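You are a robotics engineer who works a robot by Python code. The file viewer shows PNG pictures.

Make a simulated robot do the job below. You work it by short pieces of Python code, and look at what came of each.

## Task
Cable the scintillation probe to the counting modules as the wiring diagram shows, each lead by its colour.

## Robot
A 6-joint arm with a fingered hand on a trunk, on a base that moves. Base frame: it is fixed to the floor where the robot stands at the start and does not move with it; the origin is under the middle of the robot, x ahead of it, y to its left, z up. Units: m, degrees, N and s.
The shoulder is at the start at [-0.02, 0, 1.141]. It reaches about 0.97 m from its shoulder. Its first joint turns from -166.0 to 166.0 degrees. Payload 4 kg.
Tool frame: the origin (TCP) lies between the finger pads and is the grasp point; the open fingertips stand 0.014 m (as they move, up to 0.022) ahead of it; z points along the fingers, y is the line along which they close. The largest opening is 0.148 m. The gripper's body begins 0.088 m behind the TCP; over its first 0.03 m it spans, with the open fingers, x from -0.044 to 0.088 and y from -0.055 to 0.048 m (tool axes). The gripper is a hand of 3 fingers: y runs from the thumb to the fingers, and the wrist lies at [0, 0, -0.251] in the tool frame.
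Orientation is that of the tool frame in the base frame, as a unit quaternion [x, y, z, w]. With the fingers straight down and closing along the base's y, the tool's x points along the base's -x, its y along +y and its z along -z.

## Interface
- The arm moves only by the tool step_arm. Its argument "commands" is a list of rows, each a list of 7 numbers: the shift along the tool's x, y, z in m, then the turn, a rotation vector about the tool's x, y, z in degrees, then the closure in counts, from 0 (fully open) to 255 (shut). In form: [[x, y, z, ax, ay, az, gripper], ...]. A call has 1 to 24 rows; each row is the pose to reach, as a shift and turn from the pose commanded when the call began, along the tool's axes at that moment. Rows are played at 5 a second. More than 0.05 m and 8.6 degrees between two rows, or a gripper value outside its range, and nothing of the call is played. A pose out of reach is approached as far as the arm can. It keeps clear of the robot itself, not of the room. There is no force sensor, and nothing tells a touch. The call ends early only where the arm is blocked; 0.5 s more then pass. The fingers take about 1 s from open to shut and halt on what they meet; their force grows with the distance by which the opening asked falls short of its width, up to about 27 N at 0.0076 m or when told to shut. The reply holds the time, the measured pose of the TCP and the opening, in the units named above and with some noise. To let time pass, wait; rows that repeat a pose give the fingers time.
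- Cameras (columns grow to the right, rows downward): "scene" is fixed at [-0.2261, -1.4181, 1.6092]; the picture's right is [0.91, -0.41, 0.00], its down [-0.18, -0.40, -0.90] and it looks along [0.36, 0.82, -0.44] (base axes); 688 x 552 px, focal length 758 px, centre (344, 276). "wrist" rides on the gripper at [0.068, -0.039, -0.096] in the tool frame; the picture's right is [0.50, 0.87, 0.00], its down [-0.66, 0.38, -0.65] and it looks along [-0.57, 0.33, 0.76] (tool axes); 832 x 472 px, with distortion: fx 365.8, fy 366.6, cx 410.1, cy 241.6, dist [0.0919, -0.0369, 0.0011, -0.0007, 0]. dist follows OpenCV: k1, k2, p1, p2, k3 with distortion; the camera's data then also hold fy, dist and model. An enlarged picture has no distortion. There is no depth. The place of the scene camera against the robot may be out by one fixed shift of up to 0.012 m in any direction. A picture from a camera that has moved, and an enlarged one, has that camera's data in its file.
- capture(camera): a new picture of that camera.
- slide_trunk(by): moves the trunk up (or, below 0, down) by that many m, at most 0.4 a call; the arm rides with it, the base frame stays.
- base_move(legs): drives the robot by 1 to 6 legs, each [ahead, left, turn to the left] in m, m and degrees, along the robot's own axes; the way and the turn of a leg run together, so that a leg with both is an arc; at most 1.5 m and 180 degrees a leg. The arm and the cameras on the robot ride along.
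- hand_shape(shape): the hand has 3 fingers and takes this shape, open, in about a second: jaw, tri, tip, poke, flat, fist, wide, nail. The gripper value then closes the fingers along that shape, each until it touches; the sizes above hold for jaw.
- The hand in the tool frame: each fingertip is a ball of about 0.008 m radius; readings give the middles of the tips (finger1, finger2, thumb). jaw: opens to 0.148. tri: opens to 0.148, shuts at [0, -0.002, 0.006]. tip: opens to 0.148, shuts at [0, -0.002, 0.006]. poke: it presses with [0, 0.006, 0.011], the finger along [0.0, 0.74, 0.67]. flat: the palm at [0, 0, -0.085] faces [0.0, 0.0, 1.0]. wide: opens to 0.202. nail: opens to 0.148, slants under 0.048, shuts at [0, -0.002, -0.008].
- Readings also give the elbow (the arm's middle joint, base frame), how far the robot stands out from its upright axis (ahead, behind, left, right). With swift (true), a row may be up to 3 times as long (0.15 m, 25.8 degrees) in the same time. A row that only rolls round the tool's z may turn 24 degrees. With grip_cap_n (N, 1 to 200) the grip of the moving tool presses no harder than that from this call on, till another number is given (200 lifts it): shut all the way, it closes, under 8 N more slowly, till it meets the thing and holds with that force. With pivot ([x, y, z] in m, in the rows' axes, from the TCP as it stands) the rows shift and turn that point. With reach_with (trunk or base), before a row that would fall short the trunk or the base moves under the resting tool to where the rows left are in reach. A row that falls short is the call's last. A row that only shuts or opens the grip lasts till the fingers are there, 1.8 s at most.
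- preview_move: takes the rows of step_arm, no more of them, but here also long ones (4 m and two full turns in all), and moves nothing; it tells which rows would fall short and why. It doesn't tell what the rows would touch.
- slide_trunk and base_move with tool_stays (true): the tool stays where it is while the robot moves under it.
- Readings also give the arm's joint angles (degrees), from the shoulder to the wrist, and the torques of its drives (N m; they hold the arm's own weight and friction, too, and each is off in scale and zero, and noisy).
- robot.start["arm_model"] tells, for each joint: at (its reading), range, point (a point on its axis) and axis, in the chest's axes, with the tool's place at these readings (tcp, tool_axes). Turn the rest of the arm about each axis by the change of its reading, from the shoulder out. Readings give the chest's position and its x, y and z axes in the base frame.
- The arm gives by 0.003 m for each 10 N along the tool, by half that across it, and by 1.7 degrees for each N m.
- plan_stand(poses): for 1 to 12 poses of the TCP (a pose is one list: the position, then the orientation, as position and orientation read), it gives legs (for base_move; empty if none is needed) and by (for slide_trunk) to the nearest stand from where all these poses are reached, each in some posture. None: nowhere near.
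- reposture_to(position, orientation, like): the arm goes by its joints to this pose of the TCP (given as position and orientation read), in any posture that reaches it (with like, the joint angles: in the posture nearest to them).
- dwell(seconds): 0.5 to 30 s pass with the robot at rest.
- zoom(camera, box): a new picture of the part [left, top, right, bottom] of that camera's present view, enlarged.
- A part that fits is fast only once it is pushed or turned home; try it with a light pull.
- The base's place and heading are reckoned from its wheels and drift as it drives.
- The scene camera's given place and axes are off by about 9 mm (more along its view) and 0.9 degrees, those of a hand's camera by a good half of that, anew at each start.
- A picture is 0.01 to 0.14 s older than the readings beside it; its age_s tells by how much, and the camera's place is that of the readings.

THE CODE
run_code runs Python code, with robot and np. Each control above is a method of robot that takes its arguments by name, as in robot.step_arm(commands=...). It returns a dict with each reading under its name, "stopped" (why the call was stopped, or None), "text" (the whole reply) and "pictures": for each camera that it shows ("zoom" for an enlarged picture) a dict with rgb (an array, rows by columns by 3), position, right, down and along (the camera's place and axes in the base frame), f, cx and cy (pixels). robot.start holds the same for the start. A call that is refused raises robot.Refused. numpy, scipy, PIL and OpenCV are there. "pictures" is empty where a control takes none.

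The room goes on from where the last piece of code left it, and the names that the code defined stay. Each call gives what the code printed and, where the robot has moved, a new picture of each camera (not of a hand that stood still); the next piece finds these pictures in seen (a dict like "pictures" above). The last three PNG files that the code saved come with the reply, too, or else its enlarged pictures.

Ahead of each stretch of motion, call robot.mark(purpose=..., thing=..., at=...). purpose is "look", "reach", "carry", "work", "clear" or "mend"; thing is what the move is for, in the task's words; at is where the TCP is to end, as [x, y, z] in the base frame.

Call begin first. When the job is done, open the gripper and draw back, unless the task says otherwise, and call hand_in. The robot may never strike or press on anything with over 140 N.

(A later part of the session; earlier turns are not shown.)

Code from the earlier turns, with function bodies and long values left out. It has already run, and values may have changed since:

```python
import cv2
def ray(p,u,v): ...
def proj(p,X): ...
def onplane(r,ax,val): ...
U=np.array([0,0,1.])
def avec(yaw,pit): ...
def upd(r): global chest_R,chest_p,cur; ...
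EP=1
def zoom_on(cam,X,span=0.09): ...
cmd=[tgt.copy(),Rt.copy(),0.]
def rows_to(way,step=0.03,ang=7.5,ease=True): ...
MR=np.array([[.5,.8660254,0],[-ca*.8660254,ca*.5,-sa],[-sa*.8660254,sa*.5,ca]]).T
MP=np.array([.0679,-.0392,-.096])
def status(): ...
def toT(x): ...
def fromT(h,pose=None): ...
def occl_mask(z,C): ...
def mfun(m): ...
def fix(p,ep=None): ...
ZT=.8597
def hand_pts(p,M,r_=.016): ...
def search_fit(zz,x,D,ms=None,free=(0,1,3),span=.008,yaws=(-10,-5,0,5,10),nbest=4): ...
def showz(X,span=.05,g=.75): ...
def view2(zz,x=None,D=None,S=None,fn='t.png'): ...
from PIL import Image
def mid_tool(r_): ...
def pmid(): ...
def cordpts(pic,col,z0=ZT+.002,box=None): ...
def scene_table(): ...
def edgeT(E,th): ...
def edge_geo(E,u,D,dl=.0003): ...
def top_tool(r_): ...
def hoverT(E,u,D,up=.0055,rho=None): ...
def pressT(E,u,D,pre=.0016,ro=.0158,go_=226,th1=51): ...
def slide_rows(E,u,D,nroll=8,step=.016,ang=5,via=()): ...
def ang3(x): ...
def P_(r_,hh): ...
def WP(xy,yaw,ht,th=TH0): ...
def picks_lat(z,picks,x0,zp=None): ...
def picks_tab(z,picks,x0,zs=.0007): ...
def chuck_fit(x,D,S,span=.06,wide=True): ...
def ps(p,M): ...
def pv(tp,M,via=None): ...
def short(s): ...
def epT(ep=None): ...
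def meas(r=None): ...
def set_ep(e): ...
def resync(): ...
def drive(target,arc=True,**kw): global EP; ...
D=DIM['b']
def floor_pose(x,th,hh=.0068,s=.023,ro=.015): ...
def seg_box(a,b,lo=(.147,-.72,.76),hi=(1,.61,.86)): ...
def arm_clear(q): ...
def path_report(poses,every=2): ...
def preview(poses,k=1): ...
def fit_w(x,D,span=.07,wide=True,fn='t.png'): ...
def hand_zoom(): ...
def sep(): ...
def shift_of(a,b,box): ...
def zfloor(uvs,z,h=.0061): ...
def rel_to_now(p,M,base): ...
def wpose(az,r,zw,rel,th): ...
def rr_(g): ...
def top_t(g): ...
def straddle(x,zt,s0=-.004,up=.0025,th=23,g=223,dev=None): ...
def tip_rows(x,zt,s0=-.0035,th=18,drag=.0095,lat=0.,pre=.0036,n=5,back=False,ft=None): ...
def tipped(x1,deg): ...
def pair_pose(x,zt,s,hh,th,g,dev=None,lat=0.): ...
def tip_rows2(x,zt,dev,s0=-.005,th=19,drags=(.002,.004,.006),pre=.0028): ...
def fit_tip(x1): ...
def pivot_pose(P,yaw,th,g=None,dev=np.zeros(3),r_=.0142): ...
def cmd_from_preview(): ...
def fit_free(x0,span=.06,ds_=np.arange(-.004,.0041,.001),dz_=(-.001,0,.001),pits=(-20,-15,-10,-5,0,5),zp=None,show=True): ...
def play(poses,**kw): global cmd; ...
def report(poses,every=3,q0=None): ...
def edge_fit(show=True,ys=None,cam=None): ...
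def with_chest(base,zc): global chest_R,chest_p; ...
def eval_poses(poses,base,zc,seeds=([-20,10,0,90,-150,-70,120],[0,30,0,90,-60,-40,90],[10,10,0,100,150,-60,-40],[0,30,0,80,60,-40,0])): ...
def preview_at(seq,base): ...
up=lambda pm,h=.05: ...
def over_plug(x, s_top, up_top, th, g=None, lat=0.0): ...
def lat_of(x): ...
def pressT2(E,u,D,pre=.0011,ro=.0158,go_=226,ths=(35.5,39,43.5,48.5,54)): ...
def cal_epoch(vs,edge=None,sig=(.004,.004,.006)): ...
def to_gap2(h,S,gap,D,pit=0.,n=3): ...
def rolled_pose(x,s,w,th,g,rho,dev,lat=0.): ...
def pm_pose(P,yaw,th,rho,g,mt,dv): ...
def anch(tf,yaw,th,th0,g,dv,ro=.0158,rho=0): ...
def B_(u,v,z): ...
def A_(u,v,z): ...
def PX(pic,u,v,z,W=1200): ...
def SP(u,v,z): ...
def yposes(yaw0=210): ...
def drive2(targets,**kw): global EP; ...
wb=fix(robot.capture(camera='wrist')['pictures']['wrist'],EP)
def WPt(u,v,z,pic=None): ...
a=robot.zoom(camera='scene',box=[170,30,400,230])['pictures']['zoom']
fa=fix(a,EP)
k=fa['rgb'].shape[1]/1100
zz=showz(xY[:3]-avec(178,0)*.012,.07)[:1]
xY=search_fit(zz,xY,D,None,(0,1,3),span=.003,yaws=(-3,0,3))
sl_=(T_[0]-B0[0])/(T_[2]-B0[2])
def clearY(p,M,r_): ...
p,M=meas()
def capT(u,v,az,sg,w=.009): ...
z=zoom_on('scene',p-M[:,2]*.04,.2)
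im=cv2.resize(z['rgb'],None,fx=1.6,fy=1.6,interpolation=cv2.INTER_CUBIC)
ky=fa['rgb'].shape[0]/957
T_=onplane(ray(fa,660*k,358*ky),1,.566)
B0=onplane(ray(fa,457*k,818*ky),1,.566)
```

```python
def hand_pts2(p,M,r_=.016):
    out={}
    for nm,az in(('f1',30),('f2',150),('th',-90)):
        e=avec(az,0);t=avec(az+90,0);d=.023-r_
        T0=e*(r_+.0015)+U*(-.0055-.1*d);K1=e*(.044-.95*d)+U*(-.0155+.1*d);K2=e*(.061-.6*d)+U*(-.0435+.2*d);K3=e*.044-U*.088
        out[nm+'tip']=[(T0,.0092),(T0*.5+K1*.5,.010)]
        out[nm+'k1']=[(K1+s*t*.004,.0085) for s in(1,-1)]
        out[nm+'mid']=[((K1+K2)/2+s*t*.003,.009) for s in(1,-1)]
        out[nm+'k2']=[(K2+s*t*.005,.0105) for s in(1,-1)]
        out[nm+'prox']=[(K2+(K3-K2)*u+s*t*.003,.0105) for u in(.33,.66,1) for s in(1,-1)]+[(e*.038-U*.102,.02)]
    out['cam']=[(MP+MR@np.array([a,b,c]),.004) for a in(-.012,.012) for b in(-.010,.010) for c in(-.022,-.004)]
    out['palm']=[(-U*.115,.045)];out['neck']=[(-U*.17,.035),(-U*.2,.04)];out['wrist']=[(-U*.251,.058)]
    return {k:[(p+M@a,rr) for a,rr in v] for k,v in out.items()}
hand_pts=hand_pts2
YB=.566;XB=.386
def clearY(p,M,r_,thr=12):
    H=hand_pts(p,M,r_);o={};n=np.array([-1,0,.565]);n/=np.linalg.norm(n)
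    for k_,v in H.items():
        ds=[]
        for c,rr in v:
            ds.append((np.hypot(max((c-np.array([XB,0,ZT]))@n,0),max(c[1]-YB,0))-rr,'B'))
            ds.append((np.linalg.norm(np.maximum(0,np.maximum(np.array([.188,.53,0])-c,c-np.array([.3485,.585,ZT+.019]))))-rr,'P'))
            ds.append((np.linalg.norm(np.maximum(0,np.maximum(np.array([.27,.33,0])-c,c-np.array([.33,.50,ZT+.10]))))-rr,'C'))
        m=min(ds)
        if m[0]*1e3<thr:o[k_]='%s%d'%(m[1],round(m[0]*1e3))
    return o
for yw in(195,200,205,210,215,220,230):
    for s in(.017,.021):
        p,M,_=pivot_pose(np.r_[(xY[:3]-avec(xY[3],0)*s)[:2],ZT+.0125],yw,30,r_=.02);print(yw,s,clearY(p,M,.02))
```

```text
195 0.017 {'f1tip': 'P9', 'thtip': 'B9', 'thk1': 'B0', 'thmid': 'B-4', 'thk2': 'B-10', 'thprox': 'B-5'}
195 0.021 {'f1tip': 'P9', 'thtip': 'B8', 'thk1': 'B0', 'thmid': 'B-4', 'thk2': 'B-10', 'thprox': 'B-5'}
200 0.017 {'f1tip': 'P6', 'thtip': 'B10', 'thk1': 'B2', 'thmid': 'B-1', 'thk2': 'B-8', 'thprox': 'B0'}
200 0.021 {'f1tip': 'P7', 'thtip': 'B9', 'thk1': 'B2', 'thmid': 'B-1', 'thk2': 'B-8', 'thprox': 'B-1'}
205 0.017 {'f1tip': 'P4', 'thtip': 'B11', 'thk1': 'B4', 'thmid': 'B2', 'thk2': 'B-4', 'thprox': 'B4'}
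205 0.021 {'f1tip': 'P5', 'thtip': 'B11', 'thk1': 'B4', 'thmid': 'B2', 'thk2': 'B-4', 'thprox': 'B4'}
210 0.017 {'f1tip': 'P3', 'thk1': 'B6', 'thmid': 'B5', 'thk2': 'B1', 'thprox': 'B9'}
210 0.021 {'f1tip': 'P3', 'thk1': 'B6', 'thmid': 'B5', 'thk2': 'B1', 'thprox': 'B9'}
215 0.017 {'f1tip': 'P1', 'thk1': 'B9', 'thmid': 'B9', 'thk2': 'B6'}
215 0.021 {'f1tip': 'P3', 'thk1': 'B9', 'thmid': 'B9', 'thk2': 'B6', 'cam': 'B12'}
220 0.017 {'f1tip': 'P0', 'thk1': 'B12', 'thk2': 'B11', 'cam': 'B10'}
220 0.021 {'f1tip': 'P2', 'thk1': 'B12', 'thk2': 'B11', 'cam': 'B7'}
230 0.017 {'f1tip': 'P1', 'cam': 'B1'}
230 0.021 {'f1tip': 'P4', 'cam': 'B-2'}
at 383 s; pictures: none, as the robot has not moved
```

```python
DEV=np.array([-.001,.001,0]);Pp=np.r_[(xY[:3]-avec(xY[3],0)*.0185)[:2],ZT+.045]
p,M,_=pivot_pose(Pp+[0,.002,0],213,32,r_=.02,dev=DEV)
rows=rows_to([(p+[-.003,.006,.05],M,210),(p,M,211)],step=.028);report(rows,2);print([clearY(r_[0]+DEV,r_[1],.021,25) for r_ in rows[-3:]]);preview(rows)
wb0=wb;zb0=fix(robot.zoom(camera='wrist',box=[140,0,360,125])['pictures']['zoom'],EP)
robot.mark(purpose='reach',thing='yellow lead, near plug',at=p.tolist())
play(rows);status()
xY2=fit_free(xY,ds_=np.arange(-.004,.0041,.002),dz_=(-.001,0,.001),pits=(0,));Image.fromarray(zb0['rgb']).save('a.png')
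```

```text
0 [0.352 0.631 1.017] [-20.  23.  70. 148. -90.  -3.] 0.0 {}
2 [0.361 0.613 0.972] [-19.  27.  70. 147. -85.  -2.] 0.0 {}
4 [0.365 0.604 0.925] [-19.  31.  72. 146. -81.   0.] 0.0 {}
5 [0.366 0.603 0.903] [-18.  32.  73. 146. -78.   1.] 0.0 {}
[{'thmid': 'B24', 'thk2': 'B17'}, {'thk1': 'B18', 'thmid': 'B14', 'thk2': 'B8', 'thprox': 'B17'}, {'thtip': 'B18', 'thk1': 'B11', 'thmid': 'B9', 'thk2': 'B6', 'thprox': 'B14'}]
6 every row is in reach
fingertips at the last pose, as now bent (base frame): [[0.354, 0.593, 0.923], [0.368, 0.625, 0.904], [0.389, 0.592, 0.904]]
t 384.4 p [0.3638 0.604  0.9033] err mm [-1.8  1.2  0.6] deg [0.21 0.06 0.  ] w 0.0269 stopped None
dev mm [-1.8  1.2  0.6] deg [0.21 0.06 0.  ] w 0.0269 tq [-0.95, -16.5, 0.0, -7.58, -0.46, -0.24, -0.04]
 r [21.7 21.7 20.4] z [-7.9 -7.8 -8. ] world [[0.352, 0.596, 0.9215], [0.3644, 0.627, 0.9045], [0.3841, 0.5959, 0.9048]]
0.153 [  0.3474   0.6161   0.8468 179.75     7.0183]
0.153 [  0.3515   0.6131   0.8552 179.5434   3.7226]
0.153 [  0.347    0.6164   0.846  179.8137   7.1563]
   s 4.5 up 65.8 lat -40.8 | s -9.8 up 32.6 lat -50.8 | s -29.5 up 57.0 lat -31.6  theta 23.7 yaw 33.0
  s 4.5 dist 77.4 up 74.2
  s -9.8 dist 60.3 up 58.8
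  s -29.5 dist 65.2 up 61.6
at 384 s; pictures: scene, wrist, t.png, a.png
```

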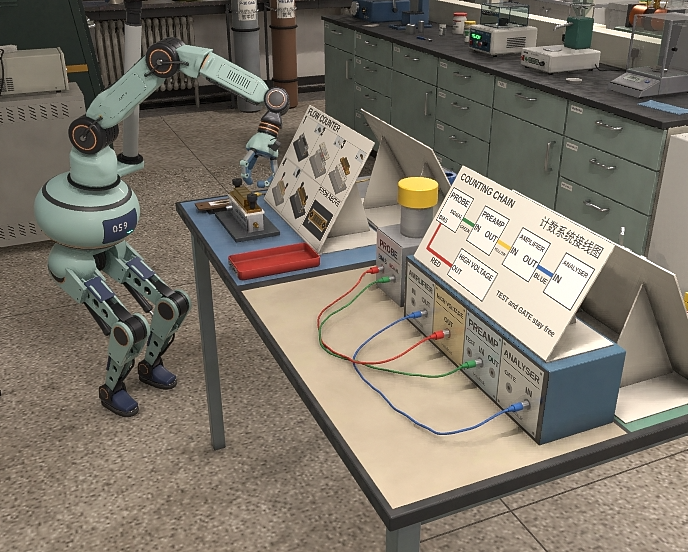

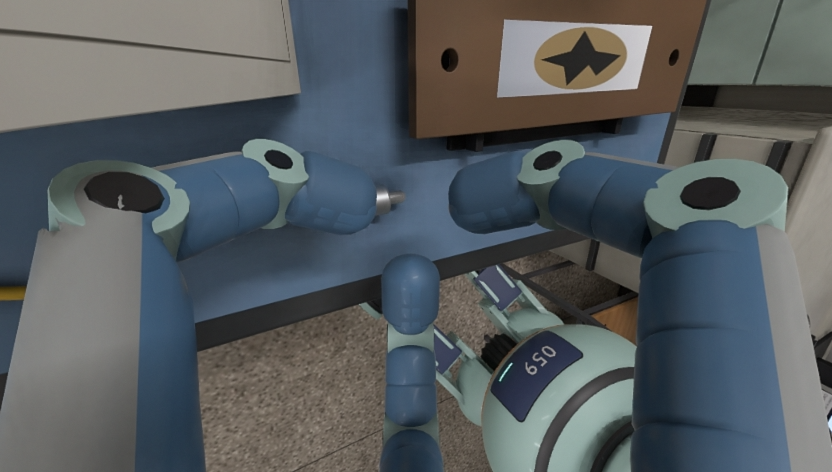

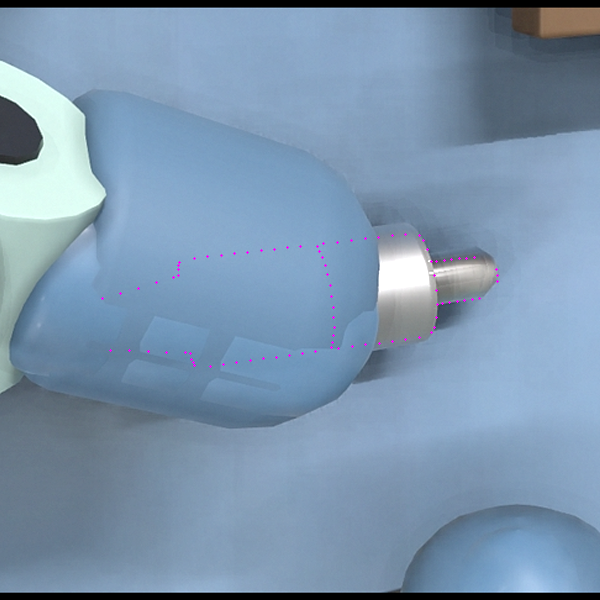

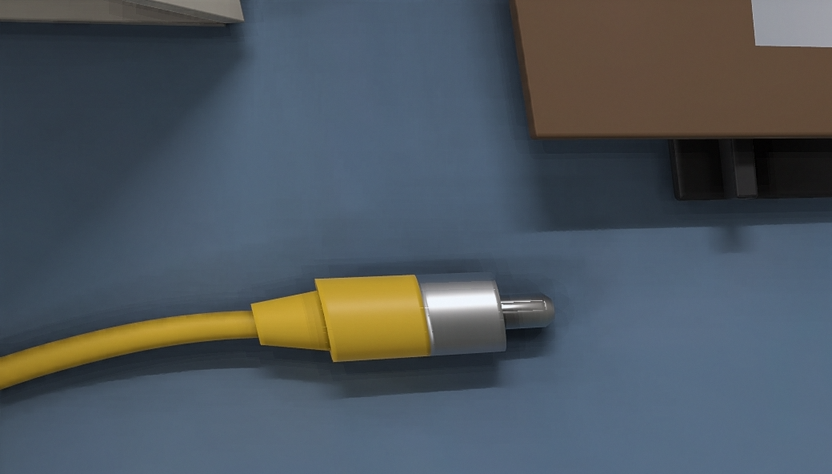

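```python
zb1=fix(robot.zoom(camera='wrist',box=[250,70,510,220])['pictures']['zoom'],EP);Image.fromarray(zb1['rgb']).save('a.png')
z=showz(xY[:3]-avec(xY[3],0)*.012,.06)[:1];ms=[mfun(occl_mask(z[0],xY[:3]-avec(xY[3],0)*.02))]
x2=search_fit(z,xY,D,ms,(0,1),span=.003,yaws=(0,));view2(z,x2,D);print(x2-xY)
```

```text
fit [  0.3567   0.6092   0.8658 179.0499   0.    ] score 0.142
[-0.0004  0.0001  0.      0.      0.    ]
at 384 s; pictures: a.png, t.png
```

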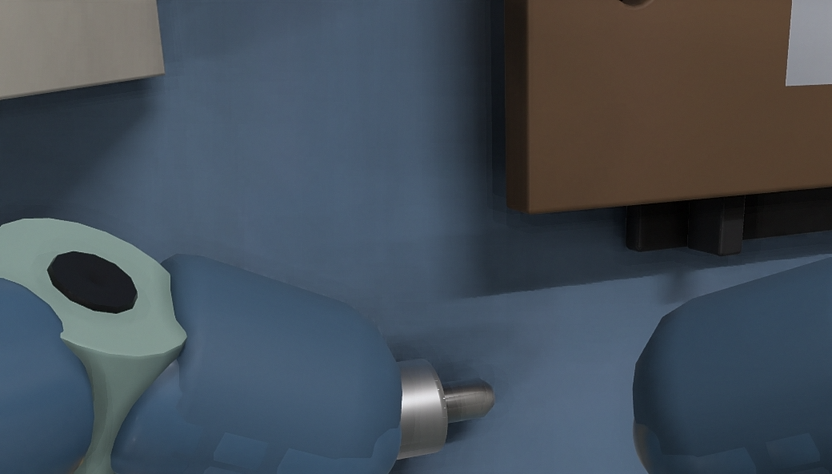

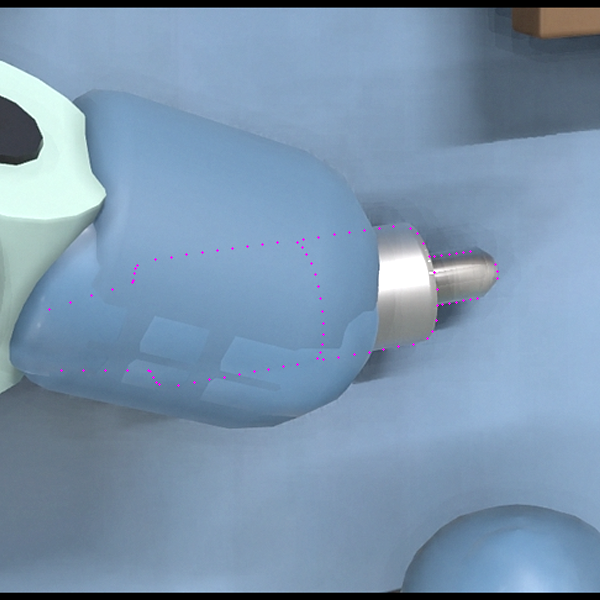

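```python
def tri2(r1,r2):
    A=np.zeros((3,3));b=np.zeros(3)
    for o,d in(r1,r2):Pj=np.eye(3)-np.outer(d,d);A+=Pj;b+=Pj@o
    X=np.linalg.solve(A,b);return np.round(X,4),round(np.linalg.norm(np.cross(X-r1[0],r1[1]))*1e3,2)
print('plate top corner',tri2(ray(zb0,535,135),ray(zb1,527,212)))
print('board corner',tri2(ray(zb0,244,22),ray(zb1,164,73)))
print('black foot',tri2(ray(zb0,678,199),ray(zb1,628,248)),'rib',tri2(ray(zb0,757,195),ray(zb1,742,251)))
wb=fix(robot.capture(camera='wrist')['pictures']['wrist'],EP)
o,d=ray(wb,2,132);print('board edge ray',onplane((o,d),1,.566),onplane((o,d),1,.568))
print('far edge inner',WPt(200,321,ZT),WPt(370,278,ZT),WPt(520,243,ZT),'outer',WPt(200,350,ZT),WPt(360,303,ZT),WPt(500,262,ZT))
```

```text
plate top corner (array([0.3485, 0.5835, 0.8784]), np.float64(0.12))
board corner (array([0.3856, 0.5675, 0.8655]), np.float64(0.19))
black foot (array([0.323 , 0.5927, 0.8612]), np.float64(0.06)) rib (array([0.3121, 0.5926, 0.8728]), np.float64(0.21))
board edge ray [0.4297 0.566  0.9599] [0.4364 0.568  0.9392]
far edge inner [0.4327 0.6471 0.8597] [0.3635 0.6484 0.8597] [0.2701 0.6515 0.8597] outer [0.4353 0.6598 0.8597] [0.3694 0.6604 0.8597] [0.2838 0.6604 0.8597]
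at 384 s; pictures: none, as the robot has not moved
```

```python
xY=x2.copy()
def distY(p,M,r_):
    H=hand_pts(p,M,r_);n=np.array([-1,0,.6]);n/=np.linalg.norm(n);o={'B':9,'P':9,'plug':9,'tab':9};a=avec(xY[3],0)
    for k_,v in H.items():
        for c,rr in v:
            o['B']=min(o['B'],np.hypot(max((c-np.array([.382,0,ZT]))@n,0),max(c[1]-.5677,0))-rr)
            o['P']=min(o['P'],np.linalg.norm(np.maximum(0,np.maximum(np.array([.188,.53,0])-c,c-np.array([.3485,.5837,ZT+.0187]))))-rr)
            s=np.clip((c-xY[:3])@a,-.0275,0);o['plug']=min(o['plug'],np.linalg.norm(c-xY[:3]-a*s)-rr-.0061);o['tab']=min(o['tab'],c[2]-ZT-rr)
    return {k:round(v*1e3,1) for k,v in o.items()}
for yw in(208,211,214,217):
  for th in(30,33):
    for s in(.016,.019):
        r_=.0155/np.cos(np.radians(yw-xY[3]))/.866
        p,M,_=pivot_pose(np.r_[(xY[:3]-avec(xY[3],0)*s)[:2],ZT+.013],yw,th,r_=r_);print(yw,th,s,round(r_,4),distY(p,M,r_),distY(p+U*.012,M,r_)['B'])
```

```text
208 30 0.016 0.0205 {'B': np.float64(-2.6), 'P': np.float64(4.9), 'plug': np.float64(1.5), 'tab': np.float64(1.0)} -2.6
208 30 0.019 0.0205 {'B': np.float64(-2.7), 'P': np.float64(4.9), 'plug': np.float64(1.5), 'tab': np.float64(1.0)} -2.7
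208 33 0.016 0.0205 {'B': np.float64(-2.1), 'P': np.float64(6.0), 'plug': np.float64(1.5), 'tab': np.float64(1.1)} -2.1
208 33 0.019 0.0205 {'B': np.float64(-2.2), 'P': np.float64(6.1), 'plug': np.float64(1.5), 'tab': np.float64(1.1)} -2.2
211 30 0.016 0.0211 {'B': np.float64(-0.2), 'P': np.float64(3.7), 'plug': np.float64(1.4), 'tab': np.float64(1.0)} -0.2
211 30 0.019 0.0211 {'B': np.float64(-0.2), 'P': np.float64(3.7), 'plug': np.float64(1.4), 'tab': np.float64(1.0)} -0.2
211 33 0.016 0.0211 {'B': np.float64(0.4), 'P': np.float64(5.1), 'plug': np.float64(1.3), 'tab': np.float64(1.0)} 0.4
211 33 0.019 0.0211 {'B': np.float64(0.4), 'P': np.float64(5.2), 'plug': np.float64(1.3), 'tab': np.float64(1.0)} 0.4
214 30 0.016 0.0218 {'B': np.float64(2.3), 'P': np.float64(2.7), 'plug': np.float64(1.3), 'tab': np.float64(0.9)} 2.3
214 30 0.019 0.0218 {'B': np.float64(2.3), 'P': np.float64(2.8), 'plug': np.float64(1.3), 'tab': np.float64(0.9)} 2.3
214 33 0.016 0.0218 {'B': np.float64(3.0), 'P': np.float64(4.2), 'plug': np.float64(1.2), 'tab': np.float64(1.0)} 3.0
214 33 0.019 0.0218 {'B': np.float64(2.9), 'P': np.float64(4.4), 'plug': np.float64(1.2), 'tab': np.float64(1.0)} 2.9
217 30 0.016 0.0227 {'B': np.float64(4.9), 'P': np.float64(2.0), 'plug': np.float64(1.2), 'tab': np.float64(0.9)} 4.9
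217 30 0.019 0.0227 {'B': np.float64(4.9), 'P': np.float64(2.0), 'plug': np.float64(1.2), 'tab': np.float64(0.9)} 4.9
217 33 0.016 0.0227 {'B': np.float64(5.6), 'P': np.float64(3.7), 'plug': np.float64(1.1), 'tab': np.float64(0.9)} 5.6
217 33 0.019 0.0227 {'B': np.float64(5.5), 'P': np.float64(3.8), 'plug': np.float64(1.1), 'tab': np.float64(0.9)} 5.5
at 384 s; pictures: none, as the robot has not moved
```

```python
dv=meas()[0]-cmd[0];Bp=np.r_[(xY[:3]-avec(xY[3],0)*.016)[:2],ZT]
f=np.array(cur['fingertips']);mt=(f[1]+f[2])/2
rows=[pm_pose(Bp+[0,dy,h],yw,th,0,211,mt,dv) for h,yw,th,dy in((.036,214.5,32.7,.0015),(.024,215,33,.0005),(.016,215,33,0),(.0128,215,33,0))]
rows.append(pm_pose(Bp+[0,0,.0126],215,33,0,240,mid_tool(.018),dv))
print([distY(r_[0]+dv,r_[1],.0213) for r_ in rows[:4]]);preview(rows)
robot.mark(purpose='reach',thing='yellow lead, near plug',at=rows[-1][0].tolist())
play(rows,grip_cap_n=3.5);status();print(sep())
zz=showz(xY[:3]-avec(xY[3],0)*.012,.08);view2(zz,xY,D)
```

```text
[{'B': np.float64(5.1), 'P': np.float64(25.5), 'plug': np.float64(16.0), 'tab': np.float64(24.3)}, {'B': np.float64(4.6), 'P': np.float64(13.9), 'plug': np.float64(6.8), 'tab': np.float64(12.3)}, {'B': np.float64(4.1), 'P': np.float64(6.5), 'plug': np.float64(1.8), 'tab': np.float64(4.3)}, {'B': np.float64(4.1), 'P': np.float64(3.9), 'plug': np.float64(0.6), 'tab': np.float64(1.1)}]
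5 every row is in reach
fingertips at the last pose, as now bent (base frame): [[0.354, 0.591, 0.889], [0.365, 0.622, 0.872], [0.387, 0.592, 0.871]]
t 385.8 p [0.3633 0.6017 0.8704] err mm [-1.3  1.   0.9] deg [ 0.15 -0.14 -0.12] w 0.0137 stopped None
dev mm [-1.3  1.   0.9] deg [ 0.15 -0.14 -0.12] w 0.0137 tq [-0.5, -16.46, 0.14, -7.65, -0.45, -0.38, -0.13]
 r [13.4 15.3 14.4] z [-8.1 -6.6 -8. ] world [[0.3575, 0.5978, 0.8845], [0.3638, 0.6183, 0.8719], [0.3787, 0.5968, 0.8736]]
26.28
at 386 s; pictures: scene, wrist, t.png
```

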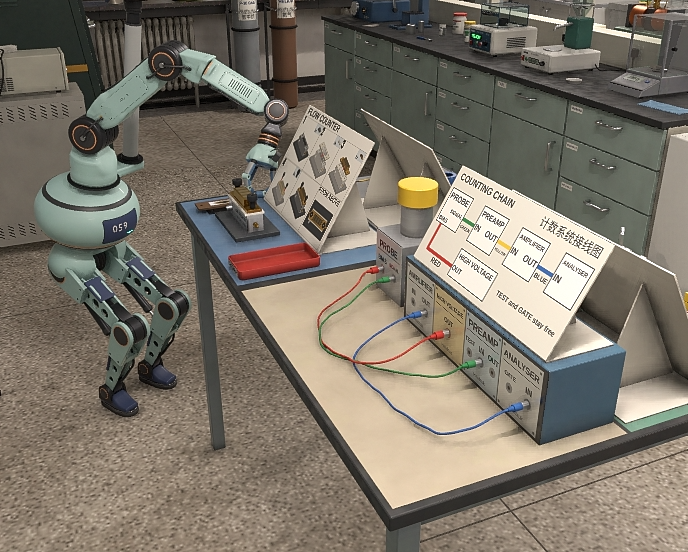

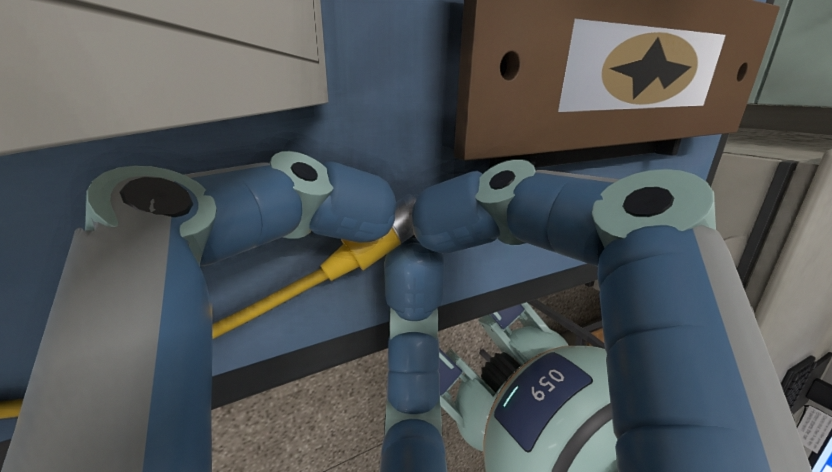

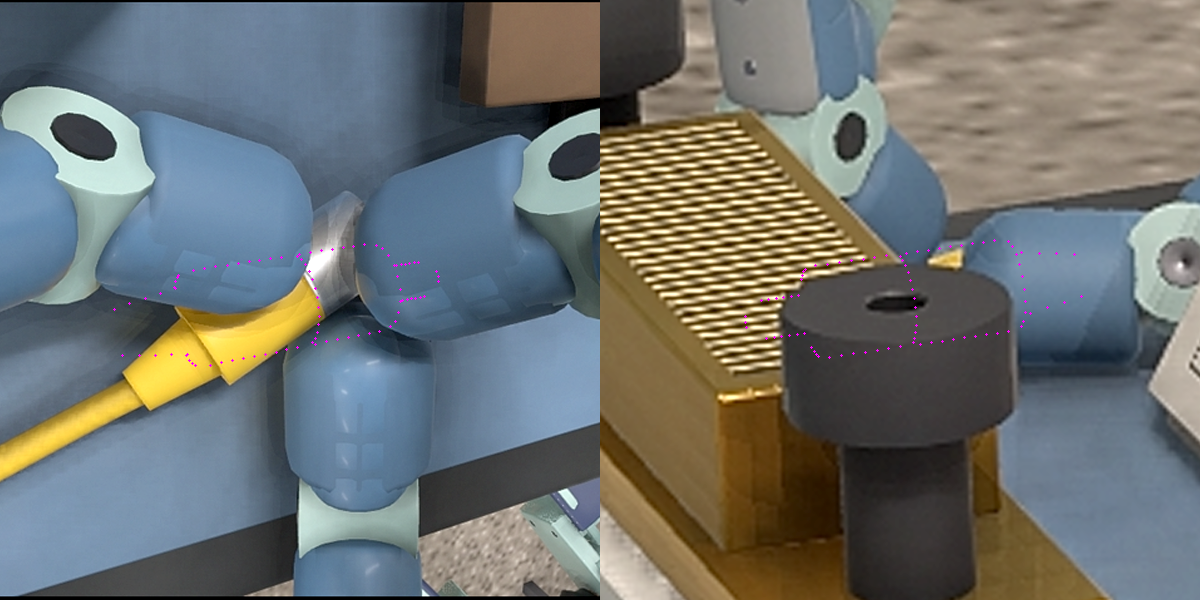

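```python
Pm=pmid()[0];x0=np.r_[(Pm+avec(207,0)*.014)[:2],ZT+D['R'],207,0]
xY3=fit_free(x0,ds_=np.arange(-.004,.0041,.002),dz_=(0,),pits=(-4,0,4),zp=ZT+D['R']);lat_of(xY3)
```

```text
0.184 [  0.3583   0.6005   0.8662 207.1842   1.4943]
0.184 [  0.3583   0.6005   0.8663 207.2064   1.5125]
0.184 [  0.3583   0.6005   0.8663 207.0953   1.4283]
   s 2.3 up 18.3 lat -1.9 | s -12.9 up 3.0 lat -14.3 | s -16.2 up 10.3 lat 10.7  theta 31.3 yaw 7.7
  s 2.3 dist 18.4 up 18.2
  s -12.9 dist 14.7 up 6.0
  s -16.2 dist 14.9 up 7.8
lateral: top 2.0 pair mid -0.4
at 386 s; pictures: t.png
```

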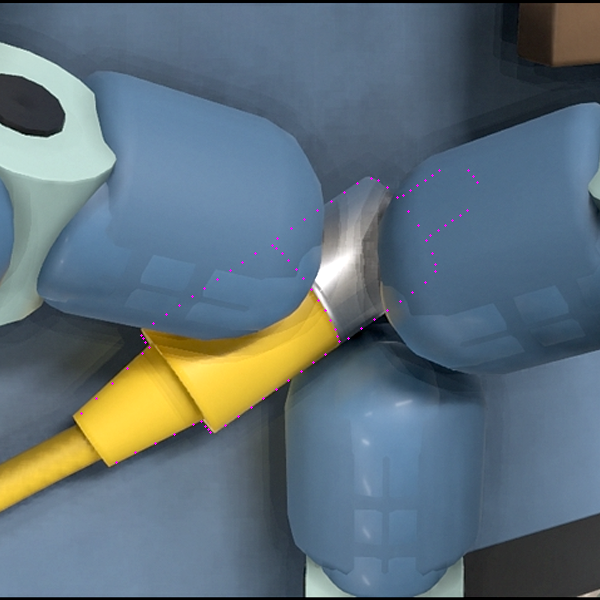

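```python
f=np.array(cur['fingertips']);mt=(f[1]+f[2])/2;Pm=pmid()[0];dv=meas()[0]-cmd[0];h0=toT(xY3)
P1=np.array([.357,.637,Pm[2]+.0003]);rows=[];n=9
for i in range(1,n+1):
    u=i/n;v=np.interp(u,[0,.12,.25,.45,.7,1],[0,.2,.5,.8,.95,1]);w_=np.interp(u,[0,.12,.9,1],[0,.04,.93,1])
    rows.append(pm_pose(Pm+(P1-Pm)*v+U*.0003*(1-v),215+59*w_,33-3*u,0,240,mt,dv))
print([(distY(r_[0]+dv,r_[1],.015)['B'],distY(r_[0]+dv,r_[1],.015)['P']) for r_ in rows]);report(rows,2);preview(rows)
robot.mark(purpose='carry',thing='yellow lead, near plug',at=rows[-1][0].tolist())
play(rows,grip_cap_n=3.5);status();print(sep())
xY4=fit_free(fromT(h0)*[1,1,0,1,0]+[0,0,ZT+D['R'],0,0],ds_=np.arange(-.003,.0031,.0015),dz_=(0,),pits=(-4,0,4),zp=ZT+D['R']);lat_of(xY4)
```

```text
[(np.float64(11.8), np.float64(9.3)), (np.float64(9.4), np.float64(13.6)), (np.float64(10.6), np.float64(16.0)), (np.float64(22.9), np.float64(18.3)), (np.float64(34.0), np.float64(18.6)), (np.float64(41.0), np.float64(19.2)), (np.float64(46.6), np.float64(19.6)), (np.float64(44.2), np.float64(20.5)), (np.float64(43.1), np.float64(21.5))]
0 [0.362 0.606 0.87 ] [-19.  33.  79. 143. -72.   2.] 0.0 {}
2 [0.358 0.617 0.87 ] [-20.  26.  90. 138. -61.  -4.] 0.0 {}
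4 [0.357 0.623 0.87 ] [-20.  21.  99. 133. -51. -12.] 0.0 {}
6 [0.358 0.625 0.869] [-18.  17. 106. 130. -40. -22.] 0.0 {}
8 [0.359 0.626 0.869] [-16.  15. 110. 130. -32. -34.] 0.0 {}
9 every row is in reach
fingertips at the last pose, as now bent (base frame): [[0.36, 0.622, 0.884], [0.347, 0.634, 0.874], [0.372, 0.636, 0.874]]
t 388.8 p [0.3569 0.6274 0.8692] err mm [-2.3  1.  -0.1] deg [-0.23  0.07  0.08] w 0.0109 stopped None
dev mm [-2.3  1.  -0.1] deg [-0.23  0.07  0.08] w 0.0109 tq [-0.1, -12.92, -0.08, -7.09, -0.33, 0.13, -0.06]
 r [ 9.9 14.3 14.4] z [-9.2 -7.3 -8. ] world [[0.3574, 0.6235, 0.8822], [0.3438, 0.6364, 0.8719], [0.369, 0.6379, 0.8728]]
25.24
0.189 [  0.3561   0.6227   0.8654 -91.9517   0.914 ]
0.189 [  0.3561   0.6227   0.8653 -92.0833   0.6272]
0.189 [  0.3561   0.6227   0.8654 -91.8933   1.0053]
   s -0.6 up 16.7 lat -1.9 | s -13.2 up 4.3 lat -13.7 | s -15.6 up 9.9 lat 10.8  theta 29.3 yaw 6.0
  s -0.6 dist 16.9 up 16.8
  s -13.2 dist 14.4 up 6.8
  s -15.6 dist 14.6 up 7.7
lateral: top 1.2 pair mid -0.2
at 389 s; pictures: scene, wrist, t.png
```

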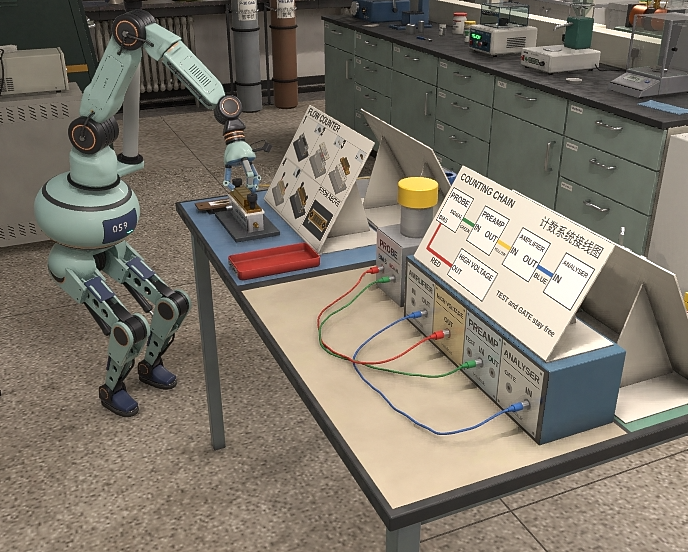

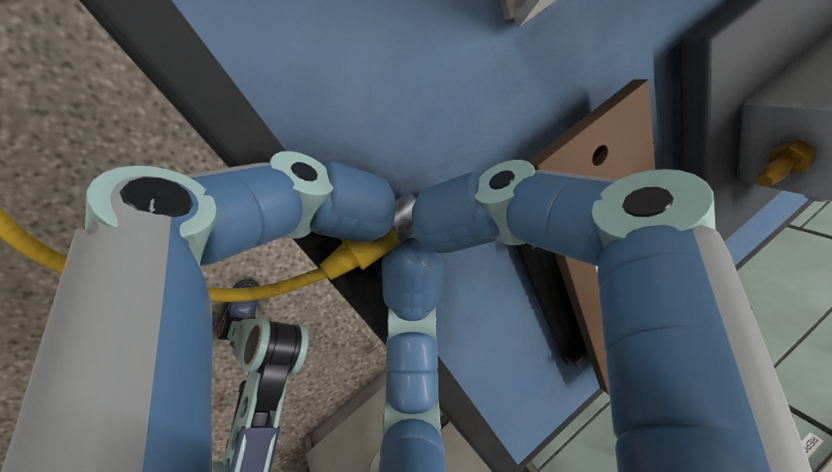

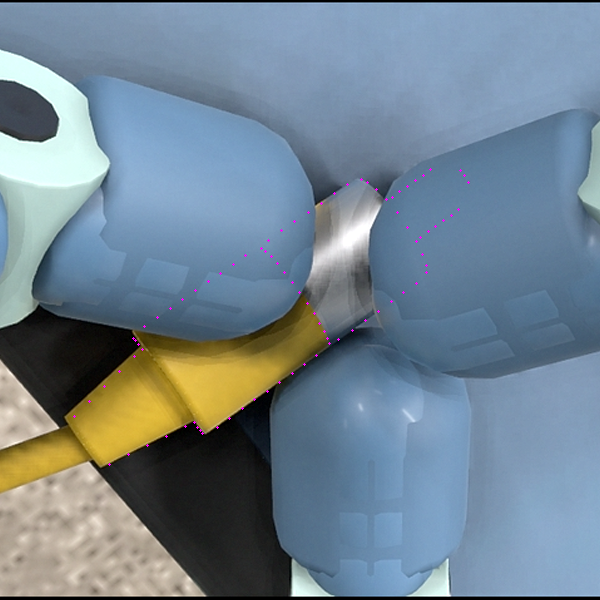

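```python
wb=fix(robot.capture(camera='wrist')['pictures']['wrist'],EP);print(wb['position'])
for z_ in(ZT+.003,ZT-.02,ZT-.04):print(z_,[WPt(u,v,z_)[:2].tolist() for u,v in((322,273),(270,291),(212,295),(60,263),(25,243),(2,220))])
print('far edge outer',WPt(80,2,ZT),WPt(200,150,ZT),WPt(380,338,ZT),WPt(440,402,ZT),WPt(490,462,ZT),'inner',WPt(174,2,ZT),WPt(278,147,ZT),WPt(440,358,ZT),WPt(515,462,ZT))
a=robot.zoom(camera='scene',box=[230,130,400,266])['pictures']['zoom'];Image.fromarray(a['rgb']).resize((1200,963),Image.BICUBIC).save('a.png')
Image.fromarray(robot.zoom(camera='wrist',box=[0,100,400,327])['pictures']['zoom']['rgb']).save('b.png')
```

```text
[0.4189 0.6497 0.9691]
0.8627 [[0.357, 0.661], [0.3631, 0.6761], [0.3731, 0.6875], [0.4012, 0.7028], [0.4083, 0.7034], [0.4142, 0.7022]]
0.8397 [[0.3436, 0.6634], [0.351, 0.6818], [0.3632, 0.6957], [0.3973, 0.7143], [0.4061, 0.7151], [0.4132, 0.7135]]
0.8197 [[0.332, 0.6655], [0.3405, 0.6867], [0.3545, 0.7028], [0.394, 0.7243], [0.4041, 0.7252], [0.4123, 0.7234]]
far edge outer [0.4379 0.6607 0.8597] [0.405  0.6632 0.8597] [0.3157 0.6611 0.8597] [0.2595 0.6595 0.8597] [0.1866 0.6597 0.8597] inner [0.4309 0.646  0.8597] [0.3955 0.6474 0.8597] [0.2832 0.6471 0.8597] [0.1659 0.6483 0.8597]
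at 389 s; pictures: a.png, b.png
```

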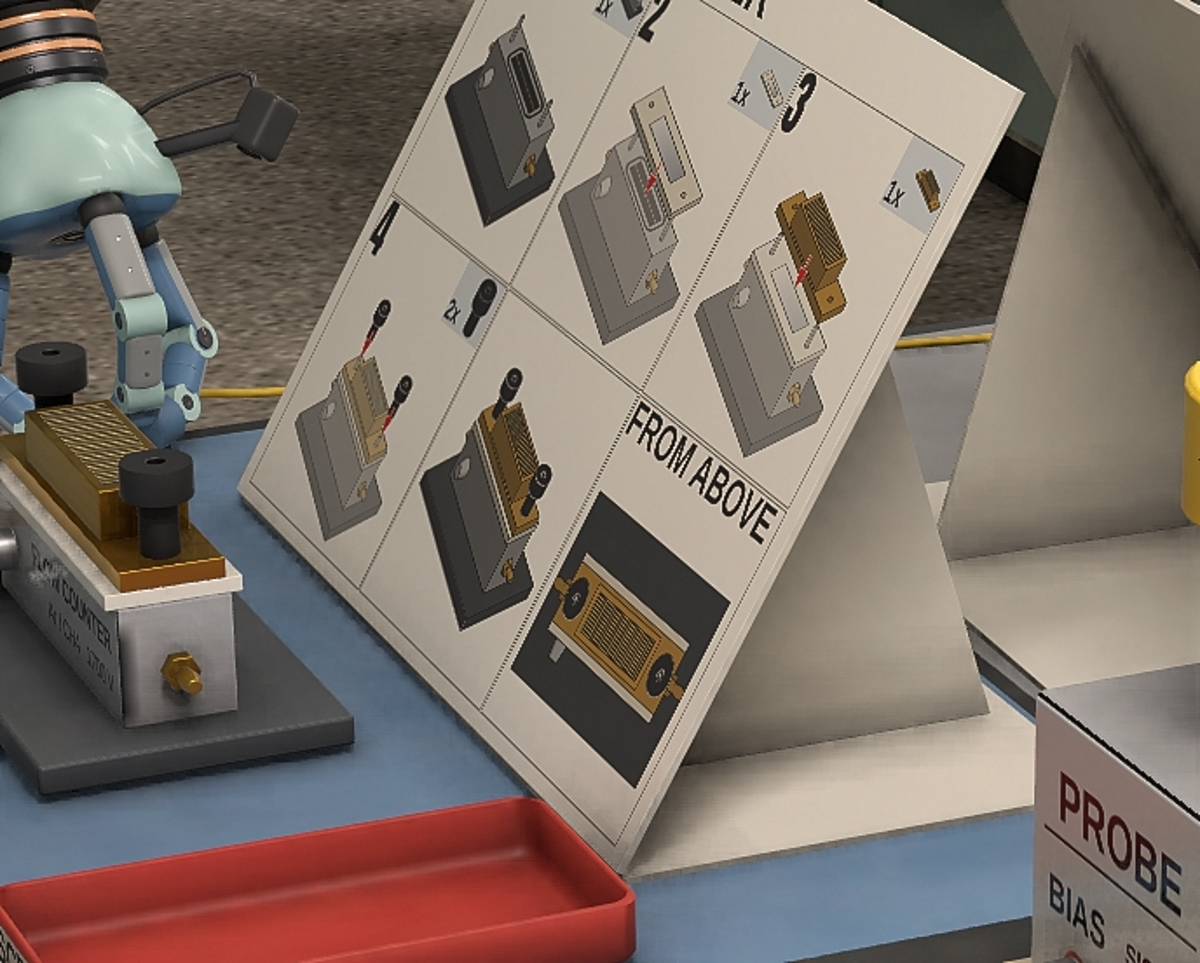

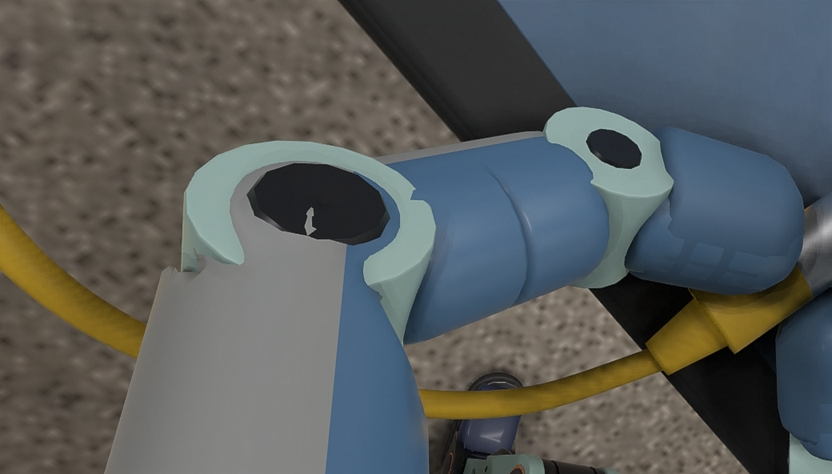

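```python
p0,M0,_=cmd
robot.mark(purpose='reach',thing='yellow lead, near plug',at=(p0+[0,.008,0]).tolist())
play([(p0+U*.0004,M0,224)],grip_cap_n=3.5);status();print(sep())
xY5=fit_free(xY4+[0,0,0,-6,0],ds_=np.arange(-.003,.0031,.0015),dz_=(0,),pits=(0,),zp=ZT+D['R']);lat_of(xY5)
```

```text
t 389.9 p [0.3565 0.6273 0.8694] err mm [-2.7  1.  -0.4] deg [-0.21  0.04  0.  ] w 0.0179 stopped None
dev mm [-2.7  1.  -0.4] deg [-0.21  0.04  0.  ] w 0.0179 tq [-0.28, -12.45, 0.04, -7.17, -0.32, 0.02, -0.05]
 r [15.6 18.1 18.7] z [-8.7 -7.9 -8.3] world [[0.3573, 0.6182, 0.8848], [0.34, 0.6379, 0.8717], [0.3716, 0.641, 0.8717]]
31.69
0.139 [   0.3532    0.6232    0.8657 -109.172    -5.0973]
0.126 [   0.3551    0.6221    0.8658 -102.9352   -2.1816]
0.124 [   0.3544    0.6216    0.866  -105.054     1.9519]
   s 1.6 up 19.4 lat -5.2 | s -10.1 up -4.4 lat -17.5 | s -23.3 up 9.2 lat 7.9  theta 35.8 yaw 23.1
  s 1.6 dist 20.0 up 19.2
  s -10.1 dist 18.1 up 5.1
  s -23.3 dist 12.1 up 3.9
lateral: top 5.4 pair mid -2.9
at 390 s; pictures: scene, wrist, t.png
```

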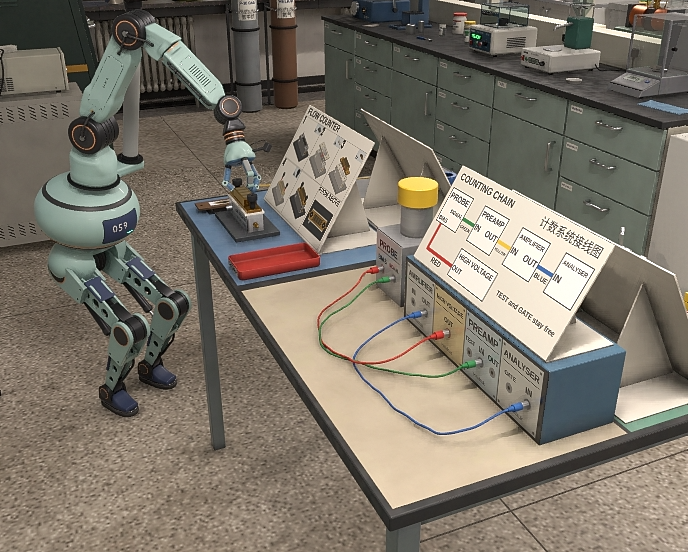

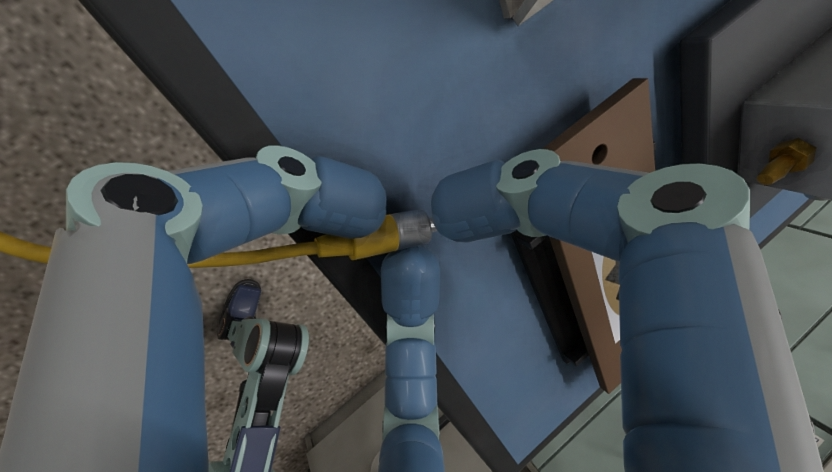

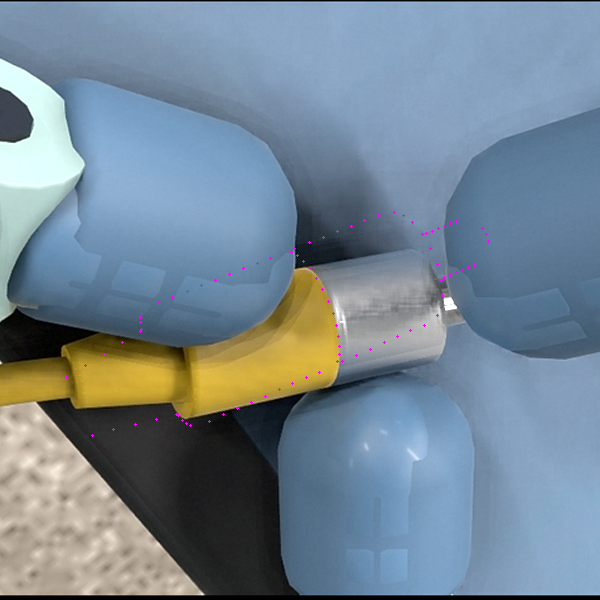

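```python
x0=np.r_[WPt(431,227,ZT+.0061,fix(robot.capture(camera='wrist')['pictures']['wrist'],EP)),237,0];print(x0)
xY5=fit_free(x0,ds_=np.arange(-.003,.0031,.0015),dz_=(0,),pits=(0,),zp=ZT+D['R']);lat_of(xY5)
wb=fix(robot.capture(camera='wrist')['pictures']['wrist'],EP)
for z_ in(ZT+.003,ZT-.02):print(z_,[WPt(u,v,z_)[:2].tolist() for u,v in((315,247),(250,256),(195,262),(48,254),(2,241))])
```

```text
[  0.3463   0.6222   0.8658 237.       0.    ]
0.231 [  0.3483   0.6242   0.8653 241.2673  -0.367 ]
0.231 [  0.3484   0.6243   0.8655 241.2121  -0.4331]
0.231 [  0.3483   0.6242   0.8655 241.317   -0.2669]
   s 0.8 up 21.6 lat -5.2 | s -8.1 up -4.7 lat -14.4 | s -25.9 up 12.9 lat 4.9  theta 30.7 yaw 32.7
  s 0.8 dist 22.2 up 19.4
  s -8.1 dist 15.2 up 6.3
  s -25.9 dist 13.8 up 6.2
lateral: top 10.8 pair mid -0.7
0.8627 [[0.3656, 0.6572], [0.3756, 0.6727], [0.3832, 0.6836], [0.4038, 0.7026], [0.4107, 0.7057]]
0.8397 [[0.3541, 0.6589], [0.3663, 0.6777], [0.3756, 0.691], [0.4006, 0.7141], [0.409, 0.7178]]
at 390 s; pictures: t.png
```

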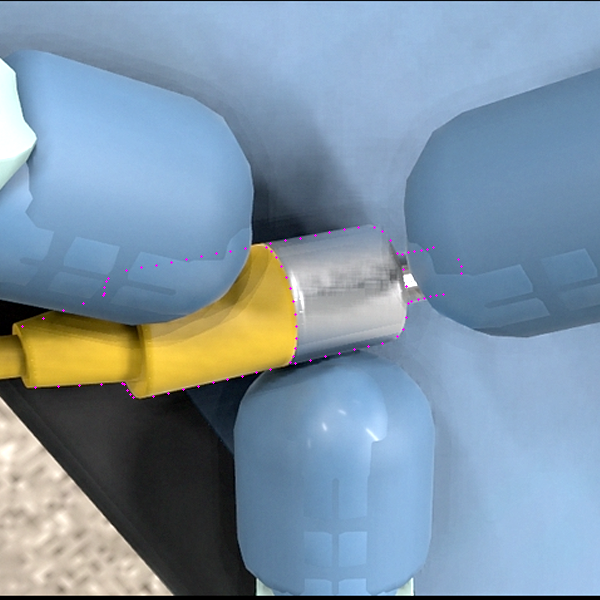

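```python
f=np.array(cur['fingertips']);mt=(f[1]+f[2])/2;Pm=pmid()[0];dv=meas()[0]-cmd[0]
P1=np.r_[(xY5[:3]-avec(xY5[3],0)*.0232)[:2],ZT+.0128];rows=[]
for u in(.18,.39,.6,.81,1):rows.append(pm_pose(Pm+(P1-Pm)*min(1,u*1.15)+U*.0006,274-39*u,30,0,224,mt,dv))
rows.append(pm_pose(P1-U*.0004,235,30,0,240,mid_tool(.0147),dv))
print([(distY(r_[0]+dv,r_[1],.018)['B'],distY(r_[0]+dv,r_[1],.018)['P']) for r_ in rows])
robot.mark(purpose='reach',thing='yellow lead, near plug',at=rows[-1][0].tolist())
play(rows,grip_cap_n=3.5);status();print(sep())
Pm=pmid()[0];x0=np.r_[(Pm+avec(233,0)*.022)[:2],ZT+D['R'],233,0]
xY6=fit_free(x0,ds_=np.arange(-.006,.0041,.002),dz_=(0,),pits=(0,),zp=ZT+D['R']);lat_of(xY6)
```

```text
[(np.float64(45.9), np.float64(19.7)), (np.float64(48.5), np.float64(20.8)), (np.float64(42.1), np.float64(22.9)), (np.float64(36.5), np.float64(25.8)), (np.float64(28.3), np.float64(28.1)), (np.float64(28.5), np.float64(27.7))]
t 391.7 p [0.3535 0.6369 0.8695] err mm [-2.5  2.   0.7] deg [ 0.06 -0.03  0.13] w 0.0129 stopped None
dev mm [-2.5  2.   0.7] deg [ 0.06 -0.03  0.13] w 0.0129 tq [-0.52, -14.27, 0.06, -6.6, -0.46, -0.18, -0.14]
 r [12.3 14.2 13.8] z [-9.2 -8.6 -6.7] world [[0.3508, 0.6314, 0.8836], [0.3489, 0.6523, 0.8736], [0.3687, 0.6374, 0.872]]
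24.81
0.212 [  0.3466   0.6258   0.8647 238.2576  -0.2606]
0.211 [  0.3466   0.6258   0.8647 238.3068  -0.2389]
0.207 [  0.346    0.6265   0.8657 234.6592  -0.2748]
   s -7.1 up 18.7 lat 2.3 | s -23.9 up 9.9 lat -11.1 | s -21.5 up 6.0 lat 13.3  theta 30.2 yaw -3.1
  s -7.1 dist 18.8 up 18.8
  s -23.9 dist 14.9 up 8.8
  s -21.5 dist 14.6 up 7.2
lateral: top 0.6 pair mid 0.3
at 392 s; pictures: scene, wrist, t.png
```

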